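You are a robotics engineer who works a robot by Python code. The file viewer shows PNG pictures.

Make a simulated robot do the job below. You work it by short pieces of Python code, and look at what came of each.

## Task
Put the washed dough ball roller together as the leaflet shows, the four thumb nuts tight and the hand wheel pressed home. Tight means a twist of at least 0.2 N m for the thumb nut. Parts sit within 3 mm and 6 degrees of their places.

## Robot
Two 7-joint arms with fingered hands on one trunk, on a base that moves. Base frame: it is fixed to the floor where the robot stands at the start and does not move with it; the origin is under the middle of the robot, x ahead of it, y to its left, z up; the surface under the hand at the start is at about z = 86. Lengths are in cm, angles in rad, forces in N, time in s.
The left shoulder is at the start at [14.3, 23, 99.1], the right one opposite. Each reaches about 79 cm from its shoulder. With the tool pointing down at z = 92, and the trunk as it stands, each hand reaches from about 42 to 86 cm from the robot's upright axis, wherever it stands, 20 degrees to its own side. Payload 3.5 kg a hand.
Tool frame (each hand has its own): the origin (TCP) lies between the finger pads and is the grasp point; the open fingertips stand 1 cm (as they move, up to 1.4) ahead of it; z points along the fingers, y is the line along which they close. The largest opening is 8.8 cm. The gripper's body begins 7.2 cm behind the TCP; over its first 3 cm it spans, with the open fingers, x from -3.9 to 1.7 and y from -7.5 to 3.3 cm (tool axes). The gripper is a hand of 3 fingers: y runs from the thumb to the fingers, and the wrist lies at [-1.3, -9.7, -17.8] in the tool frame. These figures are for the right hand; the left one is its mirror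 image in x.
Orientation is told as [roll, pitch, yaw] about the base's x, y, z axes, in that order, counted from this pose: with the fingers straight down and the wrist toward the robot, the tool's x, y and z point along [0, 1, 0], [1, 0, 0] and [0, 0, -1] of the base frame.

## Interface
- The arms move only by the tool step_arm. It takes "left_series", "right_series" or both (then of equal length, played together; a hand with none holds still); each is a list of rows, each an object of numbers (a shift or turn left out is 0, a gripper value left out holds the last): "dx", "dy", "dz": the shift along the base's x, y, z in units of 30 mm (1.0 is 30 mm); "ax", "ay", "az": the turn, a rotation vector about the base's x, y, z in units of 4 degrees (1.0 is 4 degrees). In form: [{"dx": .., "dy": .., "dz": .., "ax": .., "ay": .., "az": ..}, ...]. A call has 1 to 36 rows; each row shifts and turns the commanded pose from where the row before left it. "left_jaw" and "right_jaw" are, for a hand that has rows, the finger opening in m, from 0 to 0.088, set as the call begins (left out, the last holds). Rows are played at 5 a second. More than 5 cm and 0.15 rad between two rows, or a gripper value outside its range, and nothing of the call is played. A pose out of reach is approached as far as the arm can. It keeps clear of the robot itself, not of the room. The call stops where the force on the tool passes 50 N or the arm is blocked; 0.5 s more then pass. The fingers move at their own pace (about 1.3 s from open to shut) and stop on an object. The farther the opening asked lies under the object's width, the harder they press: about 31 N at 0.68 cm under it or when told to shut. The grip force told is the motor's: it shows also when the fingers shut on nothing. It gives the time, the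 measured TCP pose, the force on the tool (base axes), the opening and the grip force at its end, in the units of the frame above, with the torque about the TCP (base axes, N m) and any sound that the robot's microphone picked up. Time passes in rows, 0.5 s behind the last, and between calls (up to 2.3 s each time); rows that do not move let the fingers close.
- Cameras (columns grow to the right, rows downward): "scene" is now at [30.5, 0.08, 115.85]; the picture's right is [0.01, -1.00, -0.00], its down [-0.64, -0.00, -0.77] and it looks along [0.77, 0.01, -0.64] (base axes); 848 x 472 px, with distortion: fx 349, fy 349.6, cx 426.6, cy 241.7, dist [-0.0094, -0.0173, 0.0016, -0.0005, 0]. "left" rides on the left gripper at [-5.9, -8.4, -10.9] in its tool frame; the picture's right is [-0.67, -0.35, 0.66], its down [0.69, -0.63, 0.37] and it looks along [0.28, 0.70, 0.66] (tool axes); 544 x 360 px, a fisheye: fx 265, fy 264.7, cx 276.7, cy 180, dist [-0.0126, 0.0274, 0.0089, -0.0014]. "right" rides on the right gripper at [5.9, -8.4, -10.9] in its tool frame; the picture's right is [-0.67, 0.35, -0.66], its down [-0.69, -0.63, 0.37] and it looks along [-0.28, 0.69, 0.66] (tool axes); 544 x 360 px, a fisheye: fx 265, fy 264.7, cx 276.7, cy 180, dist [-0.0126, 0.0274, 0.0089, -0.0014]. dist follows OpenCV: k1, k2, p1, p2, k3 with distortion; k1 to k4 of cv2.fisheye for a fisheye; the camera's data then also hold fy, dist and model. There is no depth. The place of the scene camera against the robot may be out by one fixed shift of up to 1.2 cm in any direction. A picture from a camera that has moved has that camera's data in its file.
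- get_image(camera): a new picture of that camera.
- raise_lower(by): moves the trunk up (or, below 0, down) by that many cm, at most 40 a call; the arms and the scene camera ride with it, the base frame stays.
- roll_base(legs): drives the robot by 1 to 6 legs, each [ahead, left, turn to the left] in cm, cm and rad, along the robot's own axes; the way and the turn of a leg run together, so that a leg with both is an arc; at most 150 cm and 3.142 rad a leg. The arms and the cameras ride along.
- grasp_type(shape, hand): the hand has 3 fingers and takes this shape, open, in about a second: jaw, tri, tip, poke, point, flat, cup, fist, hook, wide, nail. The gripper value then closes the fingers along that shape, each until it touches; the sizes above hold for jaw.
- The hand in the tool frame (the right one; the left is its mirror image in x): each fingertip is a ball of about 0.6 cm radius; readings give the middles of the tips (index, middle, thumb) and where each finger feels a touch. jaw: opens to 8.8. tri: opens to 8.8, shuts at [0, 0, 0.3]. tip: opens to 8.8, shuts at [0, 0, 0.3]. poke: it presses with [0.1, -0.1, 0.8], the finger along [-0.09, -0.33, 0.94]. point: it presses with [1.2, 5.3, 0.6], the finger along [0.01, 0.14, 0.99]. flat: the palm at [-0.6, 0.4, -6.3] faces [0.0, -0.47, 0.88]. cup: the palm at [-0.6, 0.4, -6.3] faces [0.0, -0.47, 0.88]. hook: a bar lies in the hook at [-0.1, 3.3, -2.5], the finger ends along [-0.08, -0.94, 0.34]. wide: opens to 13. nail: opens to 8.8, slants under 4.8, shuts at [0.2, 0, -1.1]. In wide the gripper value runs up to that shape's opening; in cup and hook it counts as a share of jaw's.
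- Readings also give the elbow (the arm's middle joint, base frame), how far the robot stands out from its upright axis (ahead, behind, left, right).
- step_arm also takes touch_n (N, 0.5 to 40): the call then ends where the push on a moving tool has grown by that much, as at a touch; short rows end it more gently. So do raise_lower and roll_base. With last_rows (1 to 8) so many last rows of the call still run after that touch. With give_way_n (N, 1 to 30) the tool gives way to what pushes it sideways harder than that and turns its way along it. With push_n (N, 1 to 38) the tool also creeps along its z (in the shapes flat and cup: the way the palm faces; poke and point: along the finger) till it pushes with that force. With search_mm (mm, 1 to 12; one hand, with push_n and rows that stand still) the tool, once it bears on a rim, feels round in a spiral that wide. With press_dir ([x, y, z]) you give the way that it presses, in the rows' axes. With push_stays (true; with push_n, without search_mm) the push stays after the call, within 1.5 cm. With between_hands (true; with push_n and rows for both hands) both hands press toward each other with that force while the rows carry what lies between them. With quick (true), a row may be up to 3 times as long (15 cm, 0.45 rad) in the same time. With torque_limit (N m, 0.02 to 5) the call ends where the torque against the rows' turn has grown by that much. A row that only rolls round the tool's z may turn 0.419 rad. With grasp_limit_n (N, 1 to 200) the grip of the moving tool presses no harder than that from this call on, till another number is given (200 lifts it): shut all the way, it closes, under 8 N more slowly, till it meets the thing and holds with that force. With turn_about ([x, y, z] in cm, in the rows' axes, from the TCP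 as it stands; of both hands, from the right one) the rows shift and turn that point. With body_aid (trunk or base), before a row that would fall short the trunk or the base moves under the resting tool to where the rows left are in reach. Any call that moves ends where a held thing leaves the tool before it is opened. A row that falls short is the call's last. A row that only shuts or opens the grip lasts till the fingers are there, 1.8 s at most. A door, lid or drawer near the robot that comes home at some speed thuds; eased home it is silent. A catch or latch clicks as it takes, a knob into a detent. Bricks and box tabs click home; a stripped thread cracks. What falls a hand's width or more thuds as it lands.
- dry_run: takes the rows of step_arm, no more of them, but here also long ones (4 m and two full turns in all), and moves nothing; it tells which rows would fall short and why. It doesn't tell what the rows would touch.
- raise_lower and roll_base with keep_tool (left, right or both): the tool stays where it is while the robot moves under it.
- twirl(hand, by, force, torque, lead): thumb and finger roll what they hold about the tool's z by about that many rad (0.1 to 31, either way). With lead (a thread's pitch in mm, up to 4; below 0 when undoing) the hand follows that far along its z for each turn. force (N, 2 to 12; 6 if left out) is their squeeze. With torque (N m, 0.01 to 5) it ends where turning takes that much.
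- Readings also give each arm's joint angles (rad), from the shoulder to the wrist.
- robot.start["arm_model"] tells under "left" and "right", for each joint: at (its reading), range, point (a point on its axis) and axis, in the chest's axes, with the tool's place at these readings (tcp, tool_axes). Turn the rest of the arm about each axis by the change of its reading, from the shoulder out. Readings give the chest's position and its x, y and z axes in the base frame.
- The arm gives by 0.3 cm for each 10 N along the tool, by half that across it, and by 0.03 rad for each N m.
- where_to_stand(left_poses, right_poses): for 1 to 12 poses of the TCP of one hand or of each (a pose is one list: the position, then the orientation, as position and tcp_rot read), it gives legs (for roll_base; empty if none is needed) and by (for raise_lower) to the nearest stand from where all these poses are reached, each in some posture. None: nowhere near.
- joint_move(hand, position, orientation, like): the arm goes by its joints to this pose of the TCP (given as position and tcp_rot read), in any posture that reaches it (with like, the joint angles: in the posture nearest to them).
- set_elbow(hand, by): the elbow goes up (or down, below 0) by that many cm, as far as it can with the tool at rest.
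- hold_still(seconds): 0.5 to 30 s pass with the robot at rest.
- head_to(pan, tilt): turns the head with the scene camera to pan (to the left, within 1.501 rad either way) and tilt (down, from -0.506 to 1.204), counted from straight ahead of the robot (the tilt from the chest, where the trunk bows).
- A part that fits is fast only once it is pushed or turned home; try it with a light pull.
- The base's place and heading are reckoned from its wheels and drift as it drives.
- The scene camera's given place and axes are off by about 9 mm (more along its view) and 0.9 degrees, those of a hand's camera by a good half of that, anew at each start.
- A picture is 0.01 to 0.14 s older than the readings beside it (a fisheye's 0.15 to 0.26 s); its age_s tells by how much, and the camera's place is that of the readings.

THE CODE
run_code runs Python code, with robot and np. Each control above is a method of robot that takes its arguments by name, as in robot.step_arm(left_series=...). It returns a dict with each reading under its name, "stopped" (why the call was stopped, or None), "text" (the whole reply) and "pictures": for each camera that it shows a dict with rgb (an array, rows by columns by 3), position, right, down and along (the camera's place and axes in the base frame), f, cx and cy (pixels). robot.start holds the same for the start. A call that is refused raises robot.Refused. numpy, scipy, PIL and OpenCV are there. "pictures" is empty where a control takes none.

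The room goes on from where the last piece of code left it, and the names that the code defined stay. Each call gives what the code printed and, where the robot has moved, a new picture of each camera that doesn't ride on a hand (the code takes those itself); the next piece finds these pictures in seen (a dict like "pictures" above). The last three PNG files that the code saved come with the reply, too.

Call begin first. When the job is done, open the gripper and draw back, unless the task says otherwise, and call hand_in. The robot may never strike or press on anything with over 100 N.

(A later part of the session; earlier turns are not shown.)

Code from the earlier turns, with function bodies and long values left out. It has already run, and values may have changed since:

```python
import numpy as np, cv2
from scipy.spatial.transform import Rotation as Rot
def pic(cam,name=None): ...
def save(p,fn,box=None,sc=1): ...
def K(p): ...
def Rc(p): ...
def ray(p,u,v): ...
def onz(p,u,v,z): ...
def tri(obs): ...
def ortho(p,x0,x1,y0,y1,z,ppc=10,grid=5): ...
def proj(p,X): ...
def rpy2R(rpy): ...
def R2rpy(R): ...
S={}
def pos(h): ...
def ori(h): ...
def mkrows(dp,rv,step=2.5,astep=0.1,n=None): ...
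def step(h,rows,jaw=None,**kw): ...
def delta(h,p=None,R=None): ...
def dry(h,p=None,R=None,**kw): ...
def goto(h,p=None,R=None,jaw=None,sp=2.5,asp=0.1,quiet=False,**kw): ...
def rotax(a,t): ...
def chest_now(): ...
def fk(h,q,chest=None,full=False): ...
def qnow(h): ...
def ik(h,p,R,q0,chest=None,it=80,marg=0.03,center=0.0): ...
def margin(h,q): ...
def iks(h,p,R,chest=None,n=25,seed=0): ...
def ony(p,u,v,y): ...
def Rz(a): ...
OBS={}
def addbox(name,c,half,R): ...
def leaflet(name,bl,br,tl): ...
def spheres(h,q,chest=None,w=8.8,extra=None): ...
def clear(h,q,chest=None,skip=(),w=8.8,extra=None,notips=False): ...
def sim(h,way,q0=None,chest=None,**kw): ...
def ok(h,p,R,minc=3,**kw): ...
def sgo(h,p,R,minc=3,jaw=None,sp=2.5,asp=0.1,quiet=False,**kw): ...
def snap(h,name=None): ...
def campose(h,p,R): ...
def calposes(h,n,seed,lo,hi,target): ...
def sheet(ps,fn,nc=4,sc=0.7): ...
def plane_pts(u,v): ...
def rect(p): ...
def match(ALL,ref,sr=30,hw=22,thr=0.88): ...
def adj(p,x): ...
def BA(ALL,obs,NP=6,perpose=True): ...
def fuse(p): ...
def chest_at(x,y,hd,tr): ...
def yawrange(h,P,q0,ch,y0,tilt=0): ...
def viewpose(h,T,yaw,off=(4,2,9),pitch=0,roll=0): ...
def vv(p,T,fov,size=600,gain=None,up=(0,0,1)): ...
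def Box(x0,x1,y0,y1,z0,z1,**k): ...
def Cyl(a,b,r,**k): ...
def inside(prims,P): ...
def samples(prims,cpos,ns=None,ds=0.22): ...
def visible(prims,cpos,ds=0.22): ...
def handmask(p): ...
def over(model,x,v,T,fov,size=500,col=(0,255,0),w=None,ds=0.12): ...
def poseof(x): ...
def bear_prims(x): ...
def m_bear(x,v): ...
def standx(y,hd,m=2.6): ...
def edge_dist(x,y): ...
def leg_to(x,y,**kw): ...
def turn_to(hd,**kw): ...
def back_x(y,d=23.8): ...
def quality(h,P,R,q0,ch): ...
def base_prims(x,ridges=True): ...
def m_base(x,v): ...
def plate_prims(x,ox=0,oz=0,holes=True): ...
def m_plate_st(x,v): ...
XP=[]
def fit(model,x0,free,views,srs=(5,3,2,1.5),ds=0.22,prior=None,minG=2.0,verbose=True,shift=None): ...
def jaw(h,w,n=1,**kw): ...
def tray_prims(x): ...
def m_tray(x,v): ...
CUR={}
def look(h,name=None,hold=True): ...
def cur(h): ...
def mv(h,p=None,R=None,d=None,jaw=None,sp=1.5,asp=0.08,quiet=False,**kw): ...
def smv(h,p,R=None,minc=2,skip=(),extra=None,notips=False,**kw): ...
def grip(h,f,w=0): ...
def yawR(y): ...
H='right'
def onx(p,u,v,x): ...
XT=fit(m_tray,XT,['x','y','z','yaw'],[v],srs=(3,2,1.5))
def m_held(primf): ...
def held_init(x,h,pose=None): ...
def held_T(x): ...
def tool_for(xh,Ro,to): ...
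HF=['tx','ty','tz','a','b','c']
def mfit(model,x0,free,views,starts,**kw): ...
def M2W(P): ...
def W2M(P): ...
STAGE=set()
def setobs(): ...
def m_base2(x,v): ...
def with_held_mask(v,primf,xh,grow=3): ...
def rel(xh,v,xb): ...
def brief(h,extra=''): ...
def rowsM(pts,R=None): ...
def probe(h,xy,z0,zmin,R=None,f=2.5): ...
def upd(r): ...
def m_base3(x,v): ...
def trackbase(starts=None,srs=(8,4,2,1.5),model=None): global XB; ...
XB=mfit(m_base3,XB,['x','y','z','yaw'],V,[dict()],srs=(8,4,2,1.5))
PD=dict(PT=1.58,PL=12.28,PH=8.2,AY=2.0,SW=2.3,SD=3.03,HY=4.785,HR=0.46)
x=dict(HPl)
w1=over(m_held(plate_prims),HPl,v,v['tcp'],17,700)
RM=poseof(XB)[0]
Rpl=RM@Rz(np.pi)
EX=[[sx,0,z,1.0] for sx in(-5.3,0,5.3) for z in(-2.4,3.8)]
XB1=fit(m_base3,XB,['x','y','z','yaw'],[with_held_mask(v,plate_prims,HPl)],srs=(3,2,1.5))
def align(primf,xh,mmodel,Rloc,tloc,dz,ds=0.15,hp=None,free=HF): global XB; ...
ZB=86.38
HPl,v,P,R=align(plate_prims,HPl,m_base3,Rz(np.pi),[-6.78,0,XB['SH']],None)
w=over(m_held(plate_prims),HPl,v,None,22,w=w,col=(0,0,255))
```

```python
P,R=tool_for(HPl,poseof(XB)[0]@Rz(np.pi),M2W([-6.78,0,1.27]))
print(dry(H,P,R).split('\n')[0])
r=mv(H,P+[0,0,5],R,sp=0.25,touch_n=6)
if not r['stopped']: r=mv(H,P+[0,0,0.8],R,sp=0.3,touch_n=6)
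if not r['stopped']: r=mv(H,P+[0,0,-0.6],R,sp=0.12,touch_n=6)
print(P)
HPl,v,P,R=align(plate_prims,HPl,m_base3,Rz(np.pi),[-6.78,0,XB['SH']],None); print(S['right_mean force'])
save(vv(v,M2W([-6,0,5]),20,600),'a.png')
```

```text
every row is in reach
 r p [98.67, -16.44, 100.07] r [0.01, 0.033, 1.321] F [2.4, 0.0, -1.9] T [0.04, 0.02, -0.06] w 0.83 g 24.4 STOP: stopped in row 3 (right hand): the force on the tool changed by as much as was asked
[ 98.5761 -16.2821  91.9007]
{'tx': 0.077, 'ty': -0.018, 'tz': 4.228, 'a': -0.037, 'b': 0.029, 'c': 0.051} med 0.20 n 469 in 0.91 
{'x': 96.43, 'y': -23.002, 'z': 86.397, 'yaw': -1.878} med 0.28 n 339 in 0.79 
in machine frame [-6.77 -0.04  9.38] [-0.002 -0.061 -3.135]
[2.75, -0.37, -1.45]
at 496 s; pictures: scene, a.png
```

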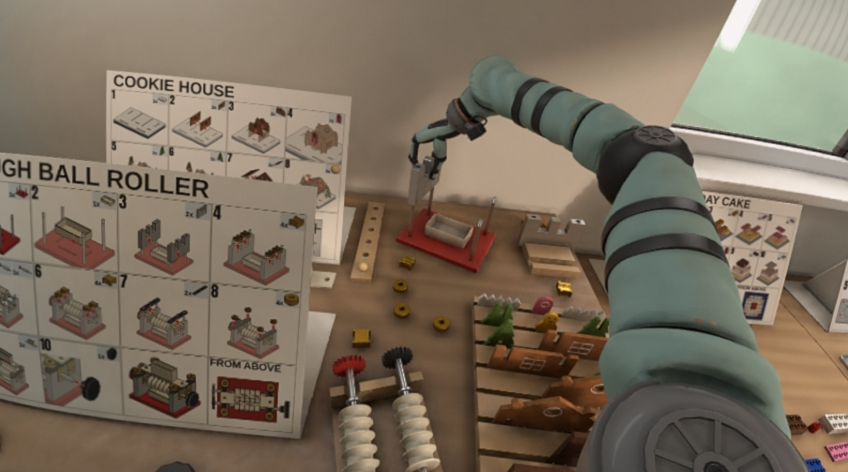

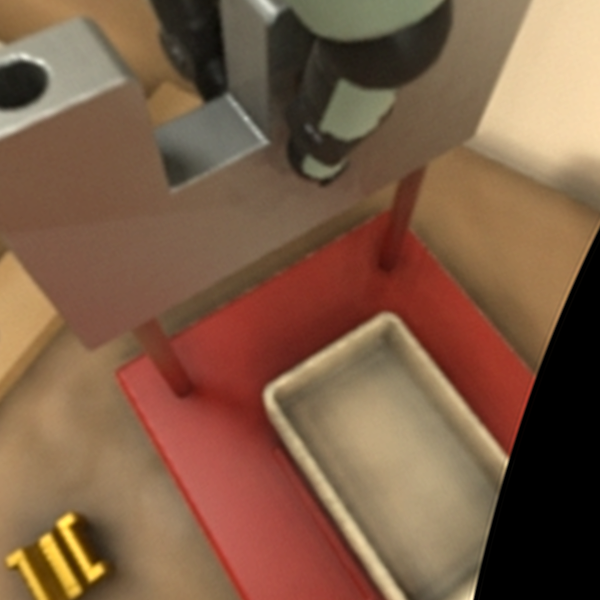

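```python
def rel(xh,v,xb,Rloc=None):
    Rh,th=held_T(xh);Rb,tb=poseof(xb);Rr=Rb.T@v['Rt']@Rh
    if Rloc is not None: Rr=Rr@Rloc.T
    out=((v['tcp']+v['Rt']@th-tb)@Rb,Rot.from_matrix(Rr).as_rotvec()); print('  in machine frame',out[0].round(2),out[1].round(3)); return out
def align(primf,xh,mmodel,Rloc,tloc,dz,ds=0.15,hp=None,free=HF,verbose=False):
    global XB,LASTREL
    v=look(H)
    xh=fit(m_held(primf),xh,free,[v],srs=(3,2,1.5),ds=ds,prior=hp,verbose=verbose)
    XB=fit(mmodel,dict(XB,z=ZB),['x','y','z','yaw'],[with_held_mask(v,primf,xh)],srs=(3,2,1.5),prior=dict(z=0.04),verbose=verbose)
    print('held',[round(xh[k],3) for k in HF],'in %.2f n %d | base'%(xh['_in'],xh['_n']),[round(XB[k],3) for k in('x','y','z','yaw')],'in %.2f n %d'%(XB['_in'],XB['_n']),'F',S[H+'_mean force'])
    LASTREL=rel(xh,v,XB,Rloc)
    P,R=tool_for(xh,poseof(XB)[0]@Rloc,M2W(tloc))
    if dz is not None: mv(H,P+[0,0,dz],R,sp=0.5,quiet=True)
    return xh,v,P,R
def wiggle(dz,n=24,rad=0.08,per=6,**kw):
    k=np.arange(1,n+1);env=np.minimum(1,np.minimum(k,n-k)/2)
    pts=np.c_[rad*env*np.cos(2*np.pi*k/per),rad*env*np.sin(2*np.pi*k/per),dz*k/n]
    p0,R0_=cur(H); r=step(H,rowsM(pts),**kw)
    if r['stopped']: CUR.pop(H,None)
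    else: CUR[H]=(p0+[0,0,dz],R0_)
    brief(H); return r
mv(H,d=[0,0,0.45],sp=0.2)
HPl,v,P,R=align(plate_prims,HPl,m_base3,Rz(np.pi),[-6.78,0,9.75],0)
HPl,v,P,R=align(plate_prims,HPl,m_base3,Rz(np.pi),[-6.78,0,9.65],0)
wiggle(-0.5,n=24,touch_n=7)
HPl,v,P,R=align(plate_prims,HPl,m_base3,Rz(np.pi),[-6.78,0,9.65],None)
```

```text
r p [98.54, -16.57, 100.33] r [0.009, 0.036, 1.322] F [-0.9, 0.4, -3.3] T [0.03, 0.0, -0.05] w 0.83 g 25.3 
held [-0.128, -0.04, 4.23, -0.029, -0.03, 0.06] in 0.79 n 435 | base [96.387, -23.054, 86.395, -1.877] in 0.76 n 349 F [-0.12, 0.98, -3.51]
  in machine frame [-6.74  0.11  9.75] [ 0.022 -0.006 -0.003]
held [-0.169, -0.059, 4.243, -0.028, -0.039, 0.049] in 0.87 n 463 | base [96.46, -23.003, 86.4, -1.876] in 0.78 n 343 F [0.42, 0.35, -2.83]
  in machine frame [-6.82  0.06  9.73] [0.005 0.004 0.018]
 r p [98.56, -16.45, 99.82] r [0.038, 0.028, 1.312] F [-1.0, 0.7, -3.7] T [0.04, 0.03, -0.01] w 0.9 g 25.0 
held [-0.271, -0.096, 4.249, -0.026, -0.028, 0.052] in 0.89 n 472 | base [96.385, -23.039, 86.388, -1.877] in 0.81 n 319 F [-0.48, 0.47, -3.17]
  in machine frame [-6.77  0.1   9.13] [-0.01  -0.004 -0.003]
at 505 s; pictures: scene
```

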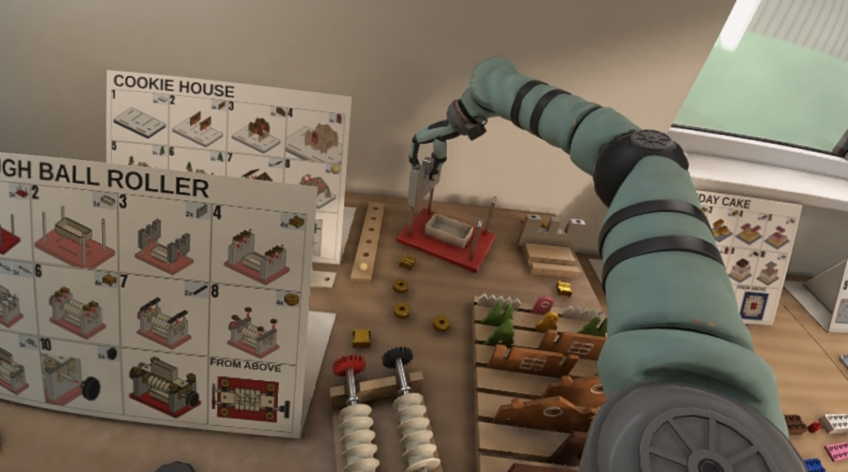

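```python
z0=LASTREL[0][2]
r=mv(H,d=[0,0,-3.0],sp=0.2,touch_n=6)
if not r['stopped']: r=mv(H,d=[0,0,-(z0-3.0-2.0)],sp=0.3,touch_n=6)
if not r['stopped']: r=mv(H,d=[0,0,-1.3],sp=0.12,touch_n=6)
HPl,v,P,R=align(plate_prims,HPl,m_base3,Rz(np.pi),[-6.78,0,9.65],None)
save(vv(v,M2W([-6,0,5]),20,600),'a.png')
```

```text
r p [98.64, -16.51, 96.78] r [0.038, 0.028, 1.312] F [1.8, 1.4, -4.0] T [-0.01, -0.01, -0.02] w 0.91 g 24.7 
 r p [98.61, -16.45, 92.49] r [0.038, 0.028, 1.312] F [0.8, 1.5, -3.9] T [0.0, -0.03, 0.06] w 0.94 g 25.1 
 r p [98.6, -16.52, 91.66] r [0.038, 0.028, 1.312] F [0.6, 0.3, -1.4] T [0.0, 0.02, -0.03] w 0.9 g 24.7 STOP: stopped in row 11 (right hand): the force on the tool changed by as much as was asked
held [-0.21, -0.068, 4.272, -0.036, -0.036, 0.051] in 0.88 n 459 | base [96.491, -23.072, 86.347, -1.879] in 0.74 n 118 F [-0.06, -0.02, -1.61]
  in machine frame [-6.79 -0.03  1.04] [-0.002  0.006  0.   ]
at 515 s; pictures: scene, a.png
```

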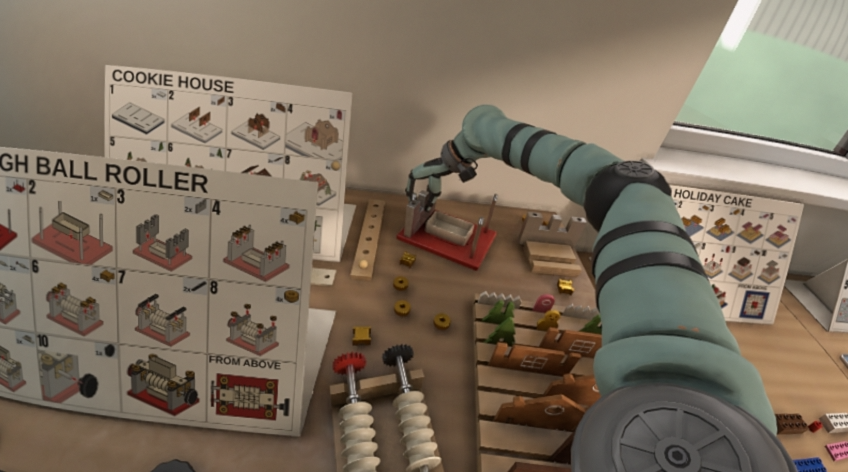

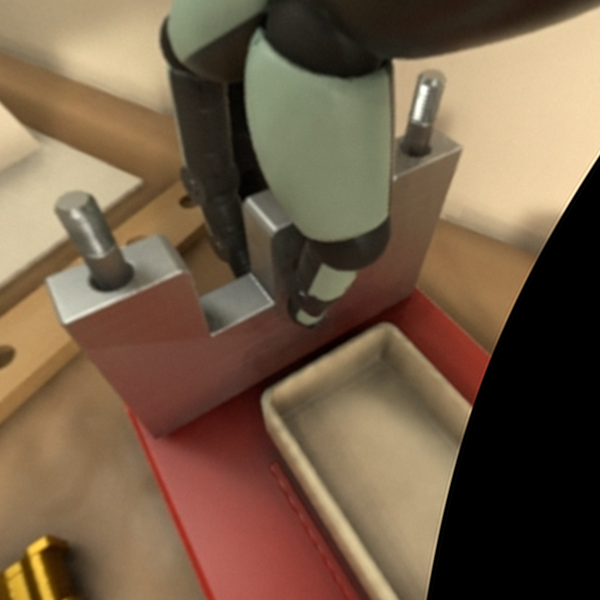

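```python
step(H,[{}]*5,push_n=5); brief(H)
jaw(H,3.2,n=3); CUR.pop(H,None)
mv(H,d=[0,0,9.5],sp=0.8,touch_n=5)
STAGE.add(-1); setobs()
x=XP[0]; x.update(PD); x['z']=86.7; R=yawR(x['yaw'])
addbox('plates',[99.5,-44.5,90.1],[0.9,6.2,4.15],Rz(0.13)); addbox('stand',[96.5,-44.9,87.2],[5.3,4.7,1.2],Rz(0.13))
smv(H,[97,-32,103],yawR(0.6),quiet=True,sp=2.5)
smv(H,[x['x'],x['y'],101],R,quiet=True,sp=2.5)
smv(H,[x['x'],x['y'],96.5],R,minc=0.5)
v=look(H)
def m_plate_st(x,v): return (plate_prims(x)+[Box(-4.5,-x['PT']/2-0.02,-4.6,4.6,-1,1.2,occ=1)],)+poseof(x)
XP[0]=x=fit(m_plate_st,x,['x','y','z','yaw'],[v],srs=(3,2,1.5),ds=0.15)
save(over(m_plate_st,x,v,[x['x'],x['y'],92],17,500),'a.png')
```

```text
r p [98.58, -16.55, 91.62] r [0.038, 0.028, 1.312] F [1.9, -0.5, 2.5] T [0.03, -0.02, 0.01] w 0.9 g 24.9 
 r p [98.6, -16.39, 100.92] r [0.038, 0.028, 1.312] F [-0.5, -0.3, 0.3] T [0.01, 0.01, -0.01] w 3.33 g 0.1 
 r p [99.51, -44.74, 96.14] r [-0.005, 0.005, 0.131] F [-0.5, 0.5, 0.5] T [0.01, -0.01, 0.01] w 3.33 g 0.0 
{'x': 99.518, 'y': -44.469, 'z': 86.672, 'yaw': 0.116} med 0.28 n 408 in 0.81
at 529 s; pictures: scene, a.png
```

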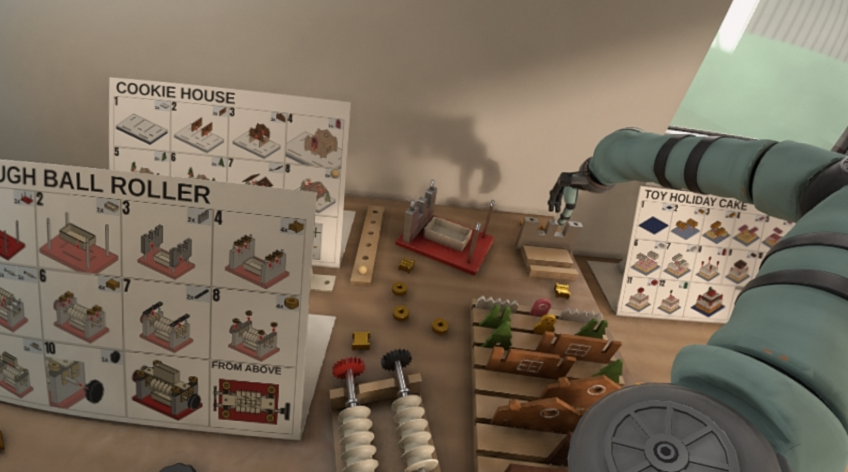

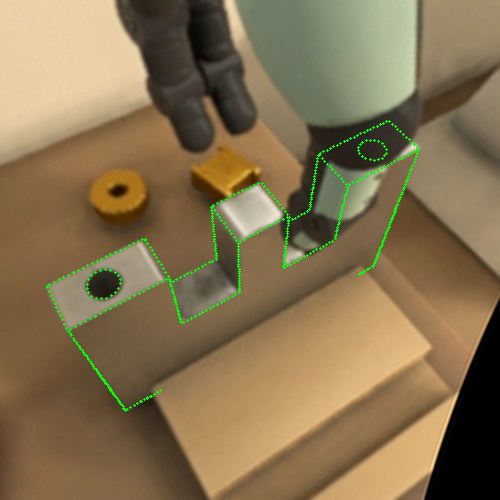

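```python
ZPL=1.05
def mach_prims(x):
    pr=base_prims(x,False)+[Box(-4.5,4.5,-2.8,2.8,1,3.5,occ=1)]
    for sx in (-1,1):
        if sx in STAGE: pr+=plate_prims(PD,sx*6.78,ZPL,holes=False)
    return pr+[q for q in EXTRA]
EXTRA=[]
def m_mach(x,v): return (mach_prims(x),)+poseof(x)
R=yawR(0.125); P=np.array([x['x'],x['y'],90.85])+R@[0,0.1,0]
mv(H,P+[0,0,4.5],R,quiet=True)
r=mv(H,P,sp=0.5,touch_n=3)
assert not r['stopped']
grip(H,12); grip(H,25); print(S['right_mean force'],S.get('right_touch'))
HPl=held_init(XP[0],H); OBS.pop('plates')
mv(H,d=[0,0,1.0],sp=0.25); mv(H,d=[0,0,3],sp=0.5,quiet=True); mv(H,d=[0,0,9],sp=1,quiet=True)
v=look(H)
HPl=mfit(m_held(plate_prims),HPl,HF,[v],[dict(),dict(ty=-0.15),dict(ty=-.15,c=.03),dict(ty=-.15,b=-.03)],srs=(4,2,1.5),ds=0.15)
P,R=tool_for(HPl,poseof(XB)[0]@Rz(np.pi),M2W([6.78,0,XB['SH']+1.2]))
smv(H,[96,-36,105],yawR(0.8),quiet=True,extra=EX,minc=1)
smv(H,P+[0,0,1],R,extra=EX,minc=1)
HPl,v,P,R=align(plate_prims,HPl,m_mach,Rz(np.pi),[6.78,0,XB['SH']],1.2)
HPl,v,P,R=align(plate_prims,HPl,m_mach,Rz(np.pi),[6.78,0,XB['SH']],0.4)
w=over(m_mach,XB,v,M2W([6,0,9]),22,700); w=over(m_held(plate_prims),HPl,v,None,22,w=w,col=(0,0,255)); save(w,'a.png')
```

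```text
r p [99.6, -44.42, 90.77] r [0.003, -0.003, 0.131] F [-0.6, -0.7, -0.4] T [0.02, 0.02, 0.0] w 3.33 g 0.1 
 r p [99.59, -44.42, 90.78] r [0.003, -0.003, 0.131] F [0.6, 0.6, 0.3] T [0.0, 0.01, 0.02] w 1.16 g 11.9 
   tips [[0.69, 1.07, 0.26], [-0.72, 1.12, 0.36], [-0.05, -1.31, 0.18]]
 r p [99.59, -44.46, 90.78] r [0.004, 0.0, 0.129] F [0.5, -1.7, 0.7] T [-0.02, 0.05, -0.01] w 0.87 g 24.6 
   tips [[0.88, 0.98, 0.27], [-0.78, 0.97, 0.27], [0.21, -1.31, 0.24]]
[0.02, -1.16, 0.05] [[0.93, 0.78, 0.35], [-0.69, 0.62, 0.3], [0.23, -0.95, 0.22]]
 r p [99.56, -44.36, 91.78] r [0.004, 0.0, 0.131] F [-0.7, 0.4, -2.5] T [-0.02, 0.02, -0.02] w 0.81 g 24.8 
{'tx': 0.007, 'ty': -0.226, 'tz': 4.138, 'a': -0.005, 'b': 0.013, 'c': 0.08} med 0.26 n 341 in 0.73
 r p [94.35, -29.08, 103.51] r [-0.012, -0.005, 1.344] F [-0.1, 0.7, -3.9] T [0.03, -0.03, -0.01] w 0.82 g 25.0 
held [-0.04, -0.166, 4.272, 0.01, 0.005, 0.098] in 0.62 n 180 | base [96.595, -22.981, 86.373, -1.883] in 0.72 n 395 F [-0.1, 0.19, -3.25]
  in machine frame [ 6.55 -0.14 12.94] [ 0.007 -0.005 -0.022]
held [-0.002, -0.217, 4.16, 0.002, 0.011, 0.093] in 0.65 n 205 | base [96.451, -23.015, 86.372, -1.882] in 0.79 n 353 F [0.17, -0.4, -3.36]
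  in machine frame [ 6.93  0.11 11.94] [-0.006  0.002  0.007]
at 549 s; pictures: scene, a.png
```

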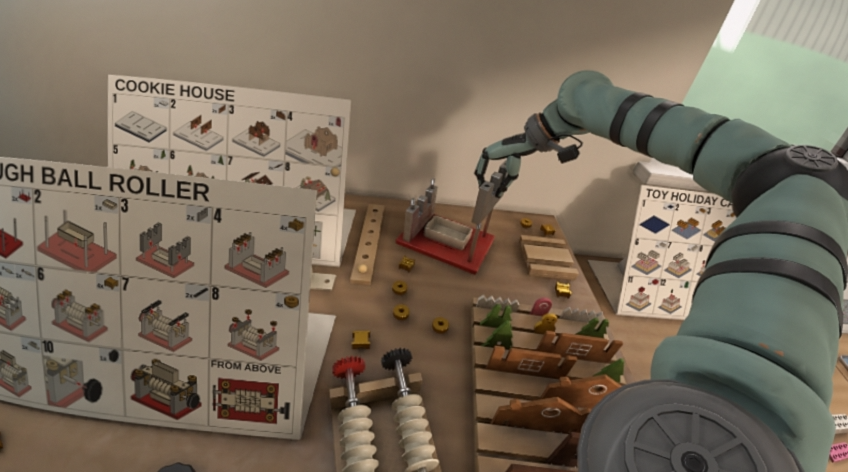

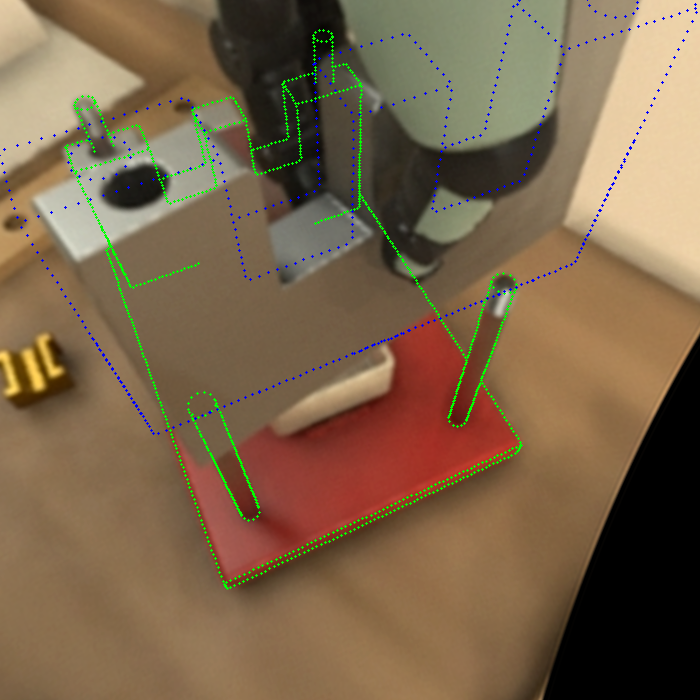

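```python
mv(H,d=[0,0,2.0],sp=0.4)
v=look(H); print(S['right_fingertips'],S.get('right_touch'))
w=vv(v,v['tcp'],20,700); save(w,'a.png')
```

```text
r p [94.59, -29.38, 103.5] r [-0.013, -0.006, 1.36] F [0.9, -0.1, -2.1] T [0.03, 0.0, -0.05] w 0.8 g 24.8 
[[0.8, 1.04, 0.29], [-0.48, 0.88, 0.29], [0.07, -1.27, 0.19]] [[0.81, 0.66, 0.3], [-0.47, 0.63, 0.33], [-0.01, -0.95, 0.19]]
at 551 s; pictures: scene, a.png
```

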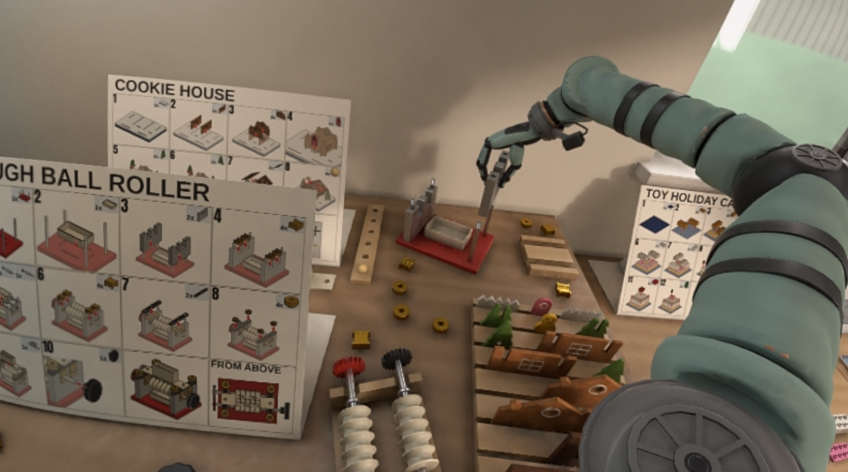

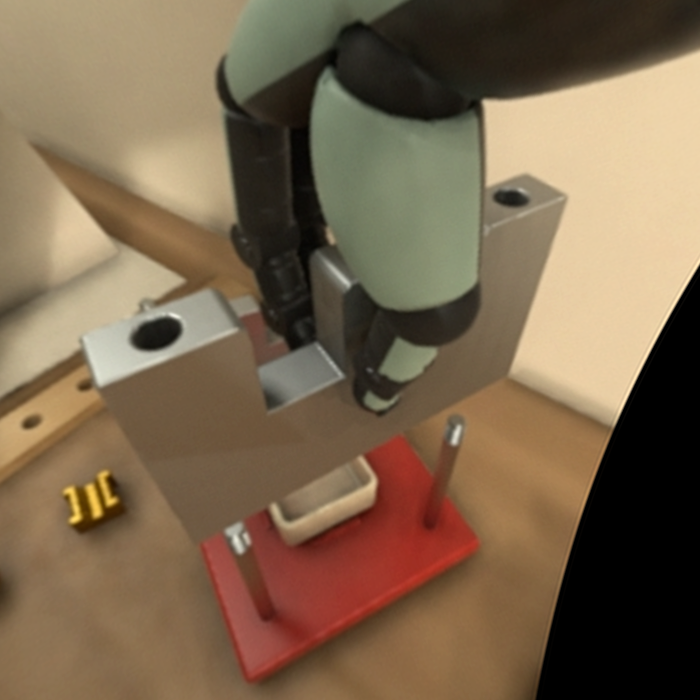

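```python
def refit_held(primf,xh,v,ds=0.2,cs=(-0.2,-0.1,0,0.1),bs=(0,),quiet=False):
    x=dict(xh,a=0,b=0,c=0)
    return mfit(m_held(primf),x,HF,[v],[dict(c=c_,b=b_) for c_ in cs for b_ in bs],srs=(6,3,1.5),ds=ds,prior=dict(tx=.4,ty=.3,tz=.3))
HPl=refit_held(plate_prims,HPl,v)
for i in range(4):
    v=look(H); HPl=refit_held(plate_prims,HPl,v); print(S['right_fingertips'],S['right_gripper_force'])
save(over(m_held(plate_prims),HPl,v,v['tcp'],20,500),'a.png')
```

```text
{'tx': -0.188, 'ty': -0.212, 'tz': 4.15, 'a': -0.006, 'b': -0.012, 'c': 0.038} med 0.19 n 343 in 0.93
{'tx': -0.188, 'ty': -0.212, 'tz': 4.149, 'a': -0.006, 'b': -0.011, 'c': 0.036} med 0.21 n 338 in 0.94
[[0.8, 1.04, 0.29], [-0.48, 0.88, 0.29], [0.03, -1.25, 0.31]] 25.1
{'tx': -0.199, 'ty': -0.218, 'tz': 4.165, 'a': -0.01, 'b': -0.02, 'c': 0.056} med 0.20 n 347 in 0.92
[[0.8, 1.04, 0.29], [-0.48, 0.88, 0.29], [0.03, -1.25, 0.31]] 24.7
{'tx': -0.2, 'ty': -0.215, 'tz': 4.164, 'a': -0.01, 'b': -0.02, 'c': 0.056} med 0.21 n 345 in 0.92
[[0.8, 1.04, 0.29], [-0.48, 0.88, 0.29], [0.03, -1.25, 0.31]] 25.3
{'tx': -0.202, 'ty': -0.216, 'tz': 4.166, 'a': -0.01, 'b': -0.02, 'c': 0.056} med 0.21 n 346 in 0.94
[[0.8, 1.04, 0.29], [-0.48, 0.88, 0.29], [0.03, -1.25, 0.31]] 25.4
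at 553 s; pictures: scene, a.png
```

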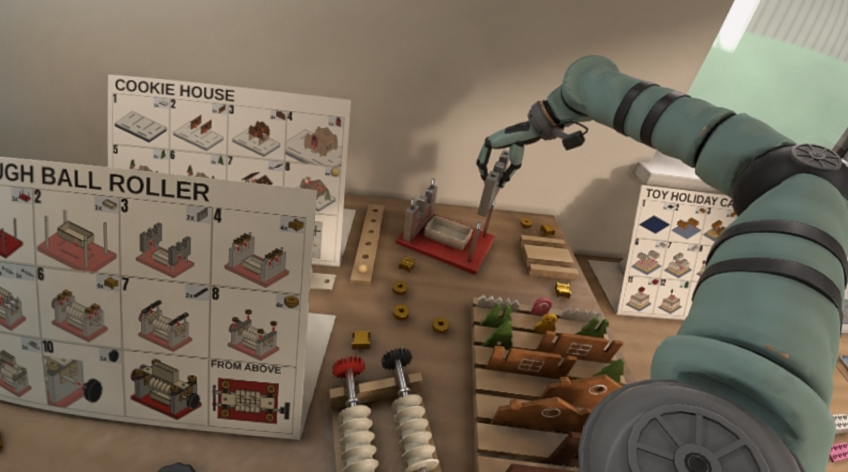

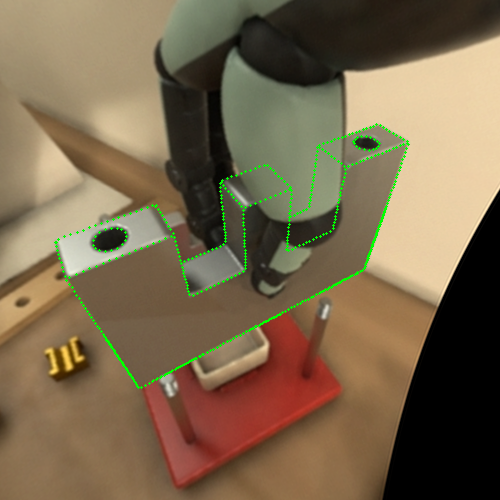

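```python
def mfit(model,x0,free,views,starts,verbose=True,**kw):
    best=None
    for st in starts:
        x=dict(x0)
        for k,d in st.items(): x[k]+=d
        try: y=fit(model,x,free,views,verbose=False,**kw)
        except Exception as e: continue
        sc=y['_in']**2*y['_n']
        if best is None or sc>best[0]: best=(sc,y)
    y=best[1]
    if verbose: print({k:round(y[k],3) for k in free},'med %.2f n %d in %.2f'%(y['_med'],y['_n'],y['_in']))
    return y
HST=[dict(),dict(c=.04),dict(c=-.04),dict(b=.04),dict(b=-.04)]
def align(primf,xh,mmodel,Rloc,tloc,dz,ds=0.2,hp=None,free=HF,starts=None):
    global XB,LASTREL
    v=look(H)
    xh=mfit(m_held(primf),xh,free,[v],starts or HST,srs=(5,2.5,1.5),ds=ds,prior=hp,verbose=False)
    XB=fit(mmodel,dict(XB,z=ZB),['x','y','z','yaw'],[with_held_mask(v,primf,xh)],srs=(4,2,1.5),prior=dict(z=0.04),verbose=False)
    print('held',[round(xh[k],3) for k in HF],'in %.2f n %d | base'%(xh['_in'],xh['_n']),[round(XB[k],3) for k in('x','y','z','yaw')],'in %.2f n %d'%(XB['_in'],XB['_n']),'F',S[H+'_mean force'])
    LASTREL=rel(xh,v,XB,Rloc)
    P,R=tool_for(xh,poseof(XB)[0]@Rloc,M2W(tloc))
    if dz is not None: mv(H,P+[0,0,dz],R,sp=0.5,quiet=True)
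    return xh,v,P,R
HPl,v,P,R=align(plate_prims,HPl,m_mach,Rz(np.pi),[6.78,0.03,XB['SH']],1.0)
HPl,v,P,R=align(plate_prims,HPl,m_mach,Rz(np.pi),[6.78,0.03,XB['SH']],0.3)
HPl,v,P,R=align(plate_prims,HPl,m_mach,Rz(np.pi),[6.78,0.03,XB['SH']],0.2)
r=mv(H,P+[0,0,-0.8],R,sp=0.1,touch_n=4)
HPl,v,P,R=align(plate_prims,HPl,m_mach,Rz(np.pi),[6.78,0.03,XB['SH']],None)
w=over(m_mach,XB,v,M2W([6,0,9]),22,600); w=over(m_held(plate_prims),HPl,v,None,22,w=w,col=(0,0,255)); save(w,'a.png')
```

```text
held [-0.198, -0.217, 4.164, -0.01, -0.02, 0.057] in 0.94 n 340 | base [96.55, -23.082, 86.378, -1.883] in 0.82 n 405 F [0.18, -0.28, -3.31]
  in machine frame [ 6.76  0.22 13.11] [0.031 0.017 0.035]
held [-0.18, -0.221, 4.162, -0.009, -0.021, 0.068] in 0.93 n 333 | base [96.541, -23.046, 86.376, -1.884] in 0.82 n 376 F [0.09, -0.07, -3.02]
  in machine frame [ 6.88  0.02 11.64] [-0.    -0.007 -0.01 ]
held [-0.18, -0.221, 4.161, -0.009, -0.02, 0.068] in 0.93 n 334 | base [96.491, -22.99, 86.379, -1.879] in 0.83 n 401 F [0.02, -0.14, -3.17]
  in machine frame [ 6.72  0.01 10.96] [ 0.     0.001 -0.005]
 r p [94.61, -29.27, 101.26] r [0.022, 0.007, 1.343] F [0.1, -0.2, -2.5] T [-0.02, 0.01, 0.0] w 0.75 g 25.4 STOP: stopped in row 6 (right hand): the force on the tool changed by as much as was asked
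held [-0.246, -0.289, 4.169, 0.011, -0.023, 0.128] in 0.94 n 342 | base [96.551, -23.083, 86.363, -1.878] in 0.83 n 383 F [-0.34, 0.41, -1.94]
  in machine frame [ 6.78  0.12 10.72] [ 0.002 -0.02  -0.056]
at 559 s; pictures: scene, a.png
```

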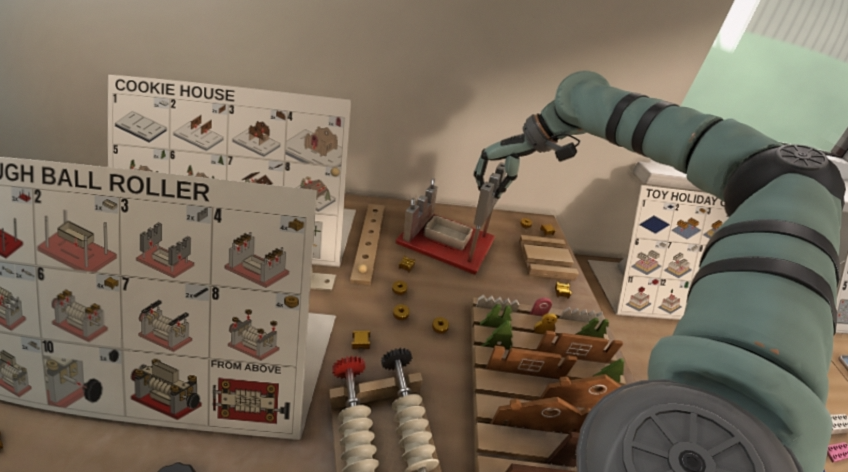

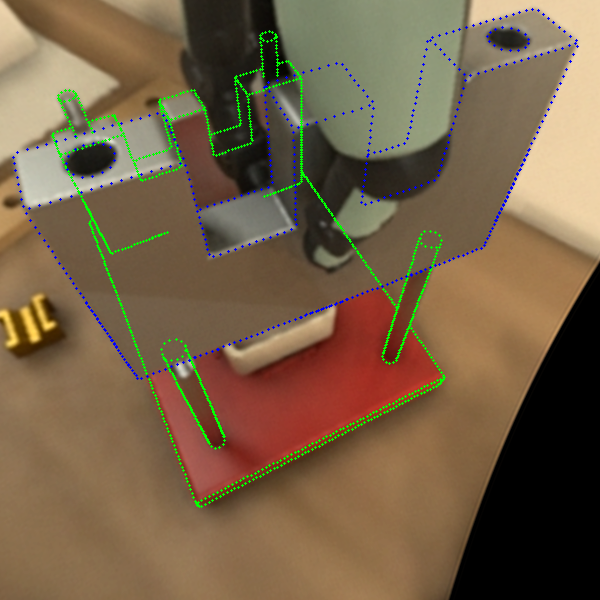

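```python
mv(H,d=[0,0,1.0],sp=0.2)
step(H,[{}]*3,jaw=1.0,grasp_limit_n=200); brief(H)
for i in range(5):
    mv(H,d=[0,0,0.3*(-1)**i],sp=0.1,quiet=True)
    v=look(H); HPl=mfit(m_held(plate_prims),HPl,HF,[v],HST,srs=(5,2.5,1.5),ds=0.2); print(S['right_fingertips'],S['right_gripper_force'])
```

```text
r p [94.38, -29.31, 102.18] r [0.022, 0.007, 1.343] F [0.5, 0.1, -3.0] T [0.02, 0.01, -0.02] w 0.73 g 24.8 
 r p [94.35, -29.29, 102.21] r [0.022, 0.007, 1.343] F [0.2, -0.4, -1.3] T [-0.01, 0.02, -0.01] w 1.17 g 0.0 
{'tx': -0.141, 'ty': -0.488, 'tz': 4.147, 'a': 0.044, 'b': -0.005, 'c': 0.071} med 0.29 n 154 in 0.70
[[0.67, 1.12, 0.31], [-0.82, 1.14, 0.24], [-0.02, -1.22, 0.14]] 0.1
{'tx': -0.165, 'ty': -0.506, 'tz': 3.916, 'a': 0.016, 'b': 0.034, 'c': 0.048} med 0.37 n 168 in 0.68
[[0.67, 1.12, 0.31], [-0.82, 1.14, 0.24], [-0.02, -1.22, 0.14]] 0.0
{'tx': -0.299, 'ty': -0.627, 'tz': 3.905, 'a': 0.062, 'b': 0.069, 'c': 0.033} med 0.44 n 213 in 0.64
[[0.67, 1.12, 0.31], [-0.82, 1.14, 0.24], [-0.02, -1.22, 0.14]] 0.1
{'tx': -0.613, 'ty': -0.561, 'tz': 4.004, 'a': 0.09, 'b': 0.062, 'c': 0.054} med 0.24 n 238 in 0.71
[[0.67, 1.12, 0.31], [-0.82, 1.14, 0.24], [-0.02, -1.22, 0.14]] 0.0
{'tx': -0.582, 'ty': -0.652, 'tz': 4.029, 'a': 0.094, 'b': 0.063, 'c': 0.048} med 0.28 n 241 in 0.76
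[[0.67, 1.12, 0.31], [-0.82, 1.14, 0.24], [-0.02, -1.22, 0.14]] 0.0
at 569 s; pictures: scene
```

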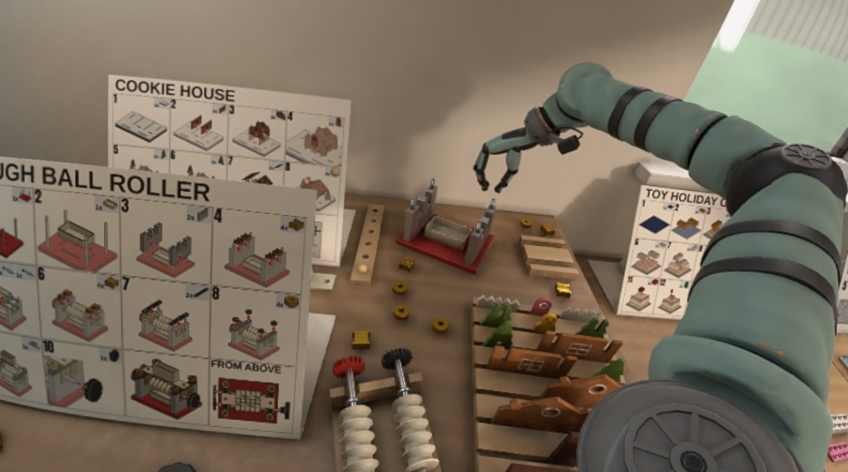

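```python
SOUNDS=[]
_upd2=upd
def upd(r):
    for l in r['text'].split('\n'):
        if any(k in l.lower() for k in('sound','heard','thud','click','crack')): SOUNDS.append((r.get('time_s'),l)); print('SOUND',l)
    return _upd2(r)
STAGE.add(1); setobs(); jaw(H,5)
V=[]
for P,y in (([93,-30,103],0.9),([90,-26,103],0.0),([90,-22,103],-0.7)):
    smv(H,P,yawR(y),quiet=True,sp=2.5); V.append(look(H))
XB=mfit(m_mach,XB,['x','y','z','yaw'],V,[dict()],srs=(5,3,2,1.5)); setobs()
for sx in(-1,1):
    c=M2W([sx*6.78,0,ZPL]); x=fit(lambda x,v:(plate_prims(x,holes=False),)+poseof(x),dict(PD,x=c[0],y=c[1],z=c[2],yaw=XB['yaw'],rx=0,ry=0),['x','y','z','yaw','rx','ry'],V,srs=(3,2,1.5)); print(W2M([x['x'],x['y'],x['z']]))
x=fit(m_tray,dict(XT,x=XB['x'],y=XB['y'],z=87.8,yaw=XB['yaw']),['x','y','z','yaw'],V[1:],srs=(3,2,1.5)); print(W2M([x['x'],x['y'],x['z']]))
sheet([over(m_mach,XB,V[0],M2W([0,0,5]),24,520)]+[vv(v,M2W([0,0,5]),24,520) for v in V[1:]],'a.png',3,1)
```

```text
{'x': 96.471, 'y': -23.083, 'z': 86.395, 'yaw': -1.878} med 0.32 n 3433 in 0.75
{'x': 98.51, 'y': -16.606, 'z': 87.506, 'yaw': -1.883, 'rx': 0.002, 'ry': 0.008} med 0.25 n 1238 in 0.84 maxshift 0.07
[-6.7904 -0.0138  1.1117]
{'x': 94.473, 'y': -29.553, 'z': 87.433, 'yaw': -1.878, 'rx': -0.001, 'ry': 0.003} med 0.24 n 1173 in 0.84 maxshift 0.09
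[6.7711 0.0504 1.0388]
{'x': 96.591, 'y': -23.096, 'z': 87.761, 'yaw': -1.882} med 0.25 n 768 in 0.78 maxshift 0.06
[-0.0242  0.1181  1.3669]
at 579 s; pictures: scene, a.png
```

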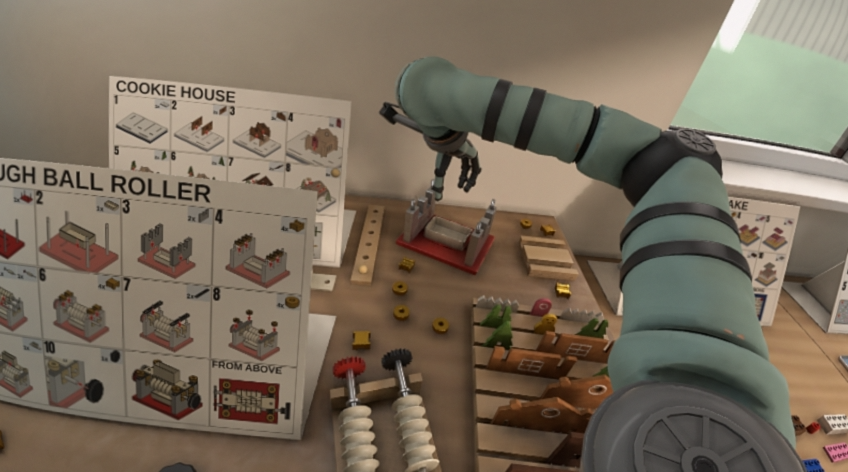

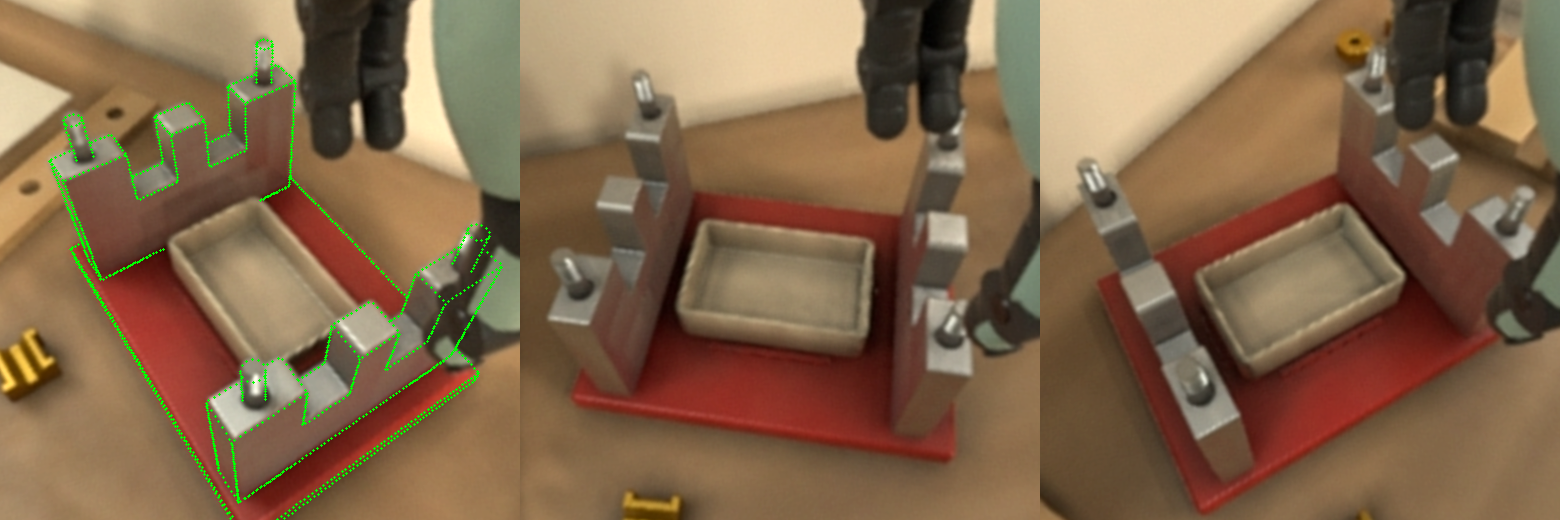

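```python
ZPL=1.07
T=[86.8,-15.5,86.7]; V=[]
for yaw,off in ((-0.5,(3,2,9)),(0.4,(3,1,8)),(1.1,(3,1,8))):
    P,R=viewpose(H,T,yaw,off)
    smv(H,[P[0],P[1],100],R,quiet=True,sp=2.5,minc=1); 
    try: smv(H,P,R,quiet=True,minc=1.5)
    except RuntimeError as e: print(e)
    V.append(look(H)); mv(H,cur(H)[0]*[1,1,0]+[0,0,100],quiet=True)
w=[vv(v,T,6,500) for v in V]; sheet(w,'a.png',3,1)
```

```text
not moved: ((1.2, 'pl-1', 'finger'), np.float64(0.0), np.float64(0.76)) every row is in reach
at 591 s; pictures: scene, a.png
```

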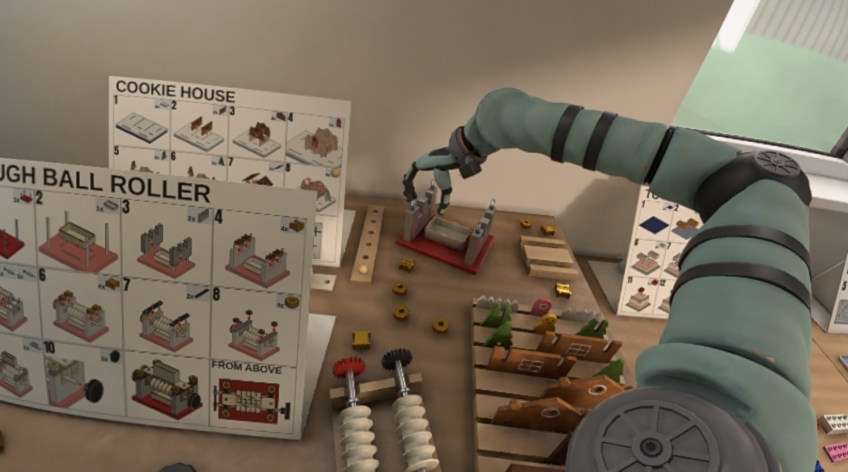

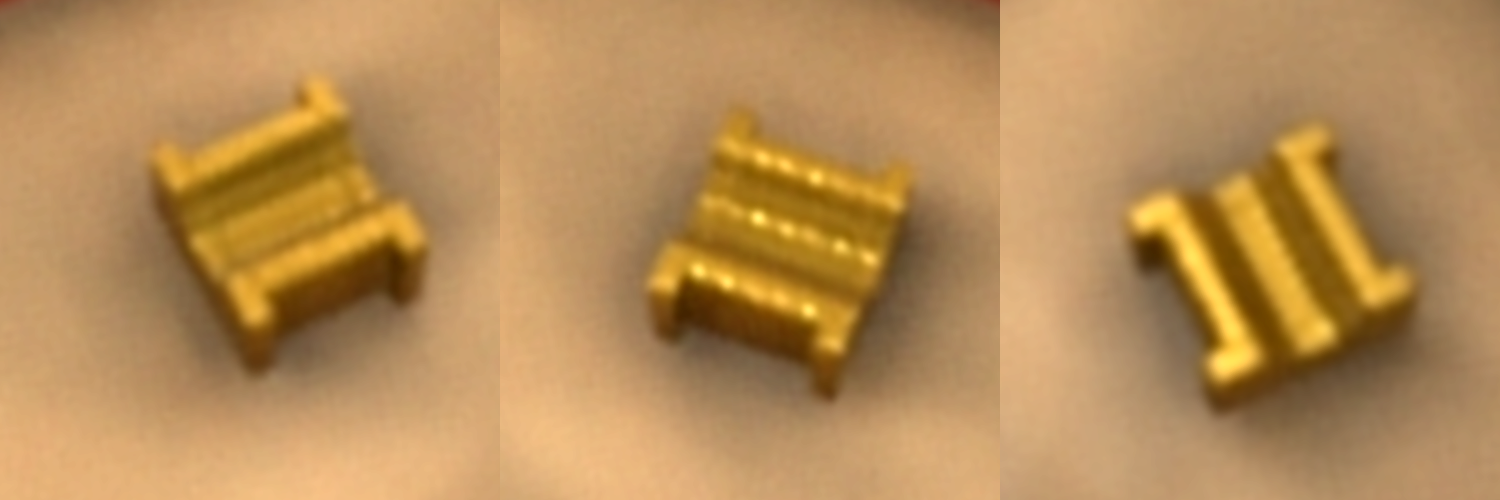

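```python
def bear_prims(x):
    L,W,B,Hh,f=x['L']/2,x['W']/2,x['B']/2,x['H'],x['f']
    zc=Hh+x.get('dz',0) if x['up'] else -x.get('dz',0)
    return [Box(-L,L,-B,B,0,Hh),Box(-L,-L+f,-W,W,0,Hh),Box(L-f,L,-W,W,0,Hh),Cyl([-L-.001,0,zc],[L+.001,0,zc],x['r'],neg=True)]
a=tri([(w[0],152,150),(w[1],225,108),(w[2],332,128)]);b=tri([(w[0],325,72),(w[1],415,162),(w[2],420,283)]);c=tri([(w[0],425,245),(w[1],342,355),(w[2],215,378)]);d=tri([(w[0],255,330),(w[1],148,288),(w[2],125,213)])
for t in(a,b,c,d): print(t[0].round(2),np.abs(t[1]).max())
cc=(a[0]+b[0]+c[0]+d[0])/4; e=b[0]-a[0]+c[0]-d[0]
BD=dict(L=2.33,W=2.64,B=2.03,H=1.4,f=0.31,r=0.63,dz=0.0)
xl=dict(BD,x=cc[0],y=cc[1],z=86.03,yaw=np.arctan2(e[1],e[0]),up=1)
xl=fit(m_bear,xl,['x','y','z','yaw','L','W','B','H','f','r','dz'],V,srs=(2.5,2,1.5,1.5),ds=0.12)
sheet([over(m_bear,xl,v,T,5,450) for v in V],'a.png',3,1)
```

```text
[ 88.26 -15.15  87.54] 11.5
[ 87.66 -17.38  87.74] 5.8
[ 85.2  -16.73  87.61] 5.5
[ 85.68 -14.52  87.68] 5.2
{'x': 86.685, 'y': -15.938, 'z': 86.232, 'yaw': -1.817, 'L': 2.309, 'W': 2.567, 'B': 1.982, 'H': 1.433, 'f': 0.311, 'r': 0.781, 'dz': 0.265} med 0.18 n 635 in 0.84 maxshift 0.03
at 591 s; pictures: a.png
```

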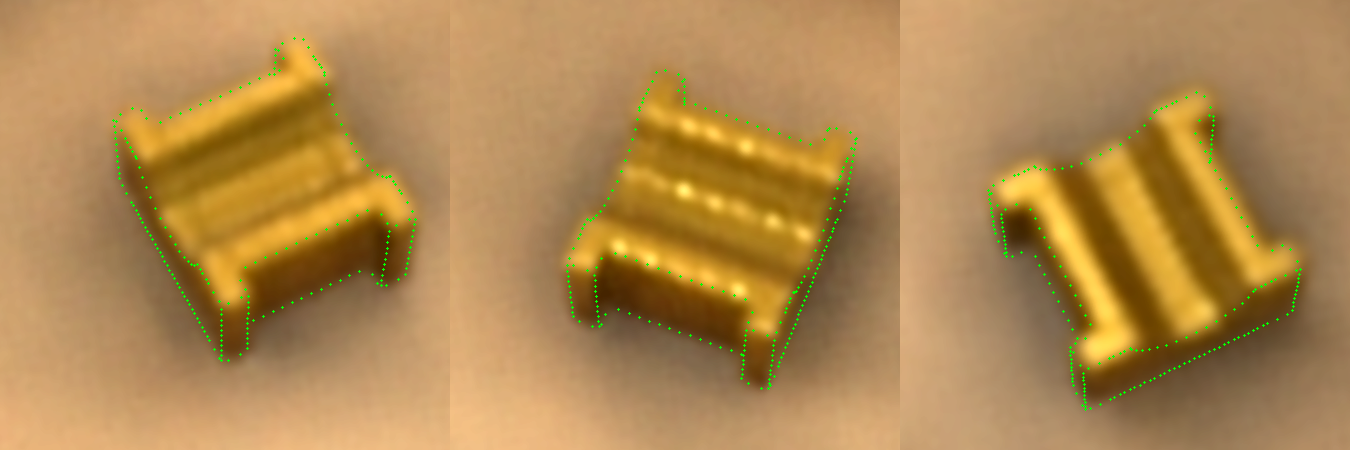

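```python
BL=dict(L=2.31,W=2.58,B=2.0,H=1.5,f=0.31,r=0.78,dz=0.265,up=1)
def wrapyaw(y,ref,per=np.pi): return ref+(y-ref+per/2)%per-per/2
def pick_bearing(x,yref,zt,f=8,lift=3,minc=0.5,zhi=100):
    x=dict(x); x['yaw']=wrapyaw(x['yaw'],yref); R=yawR(x['yaw'])
    smv(H,[x['x'],x['y'],zhi],R,quiet=True,sp=2.5,minc=1,jaw=3.4)
    smv(H,[x['x'],x['y'],89.6],R,quiet=True,minc=minc)
    v=look(H); x=mfit(m_bear,x,['x','y','yaw'],[v],[dict(),dict(x=.15),dict(x=-.15),dict(y=.15),dict(y=-.15)],srs=(4,2,1.5),ds=0.12)
    w1=over(m_bear,x,v,[x['x'],x['y'],87.5],8,450)
    R=yawR(x['yaw']); P=np.array([x['x'],x['y'],zt])+R@[0,0.08,0]
    mv(H,P+[0,0,1.8],R,quiet=True); r=mv(H,P,R,sp=0.3,touch_n=4)
    if r['stopped']: save(w1,'a.png'); return None
    xh=held_init(x,H); grip(H,f); print(S.get(H+'_touch'))
    mv(H,d=[0,0,lift],sp=0.6,quiet=True)
    v=look(H); xh=mfit(m_held(bear_prims),xh,HF,[v],[dict(),dict(ty=-.15),dict(ty=-.3),dict(ty=-.15,c=.08),dict(ty=-.15,c=-.08)],srs=(4,2,1.5),ds=0.1,prior=dict(tz=0.08,a=.06,b=.06,c=.15)); print(S[H+'_mean force'],S[H+'_gripper_force'])
    sheet([w1,over(m_held(bear_prims),xh,v,v['tcp'],6,450)],'a.png',2,1)
    return xh
xl.update(BL); xl['z']=86.16
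HB=pick_bearing(xl,1.3,87.15)
```

```text
{'x': 86.592, 'y': -16.013, 'yaw': 1.322} med 0.31 n 150 in 0.74
 r p [86.85, -16.05, 86.96] r [0.0, 0.0, 1.321] F [0.2, 0.0, -0.8] T [0.0, -0.02, -0.02] w 3.4 g 0.1 
 r p [86.85, -16.04, 86.96] r [0.0, 0.0, 1.321] F [-0.5, 0.2, -0.5] T [0.02, 0.03, -0.01] w 1.9 g 7.9 
   tips [[0.83, 1.47, 0.34], [-0.73, 1.43, 0.31], [-0.03, -1.7, 0.33]]
[[0.81, 1.01, 0.31], [-0.68, 1.11, 0.31], [-0.05, -1.34, 0.32]]
{'tx': 0.096, 'ty': -0.18, 'tz': 1.028, 'a': -0.043, 'b': -0.006, 'c': 0.001} med 0.15 n 112 in 0.82
[0.29, 0.19, -0.43] 8.0
at 601 s; pictures: scene, a.png
```

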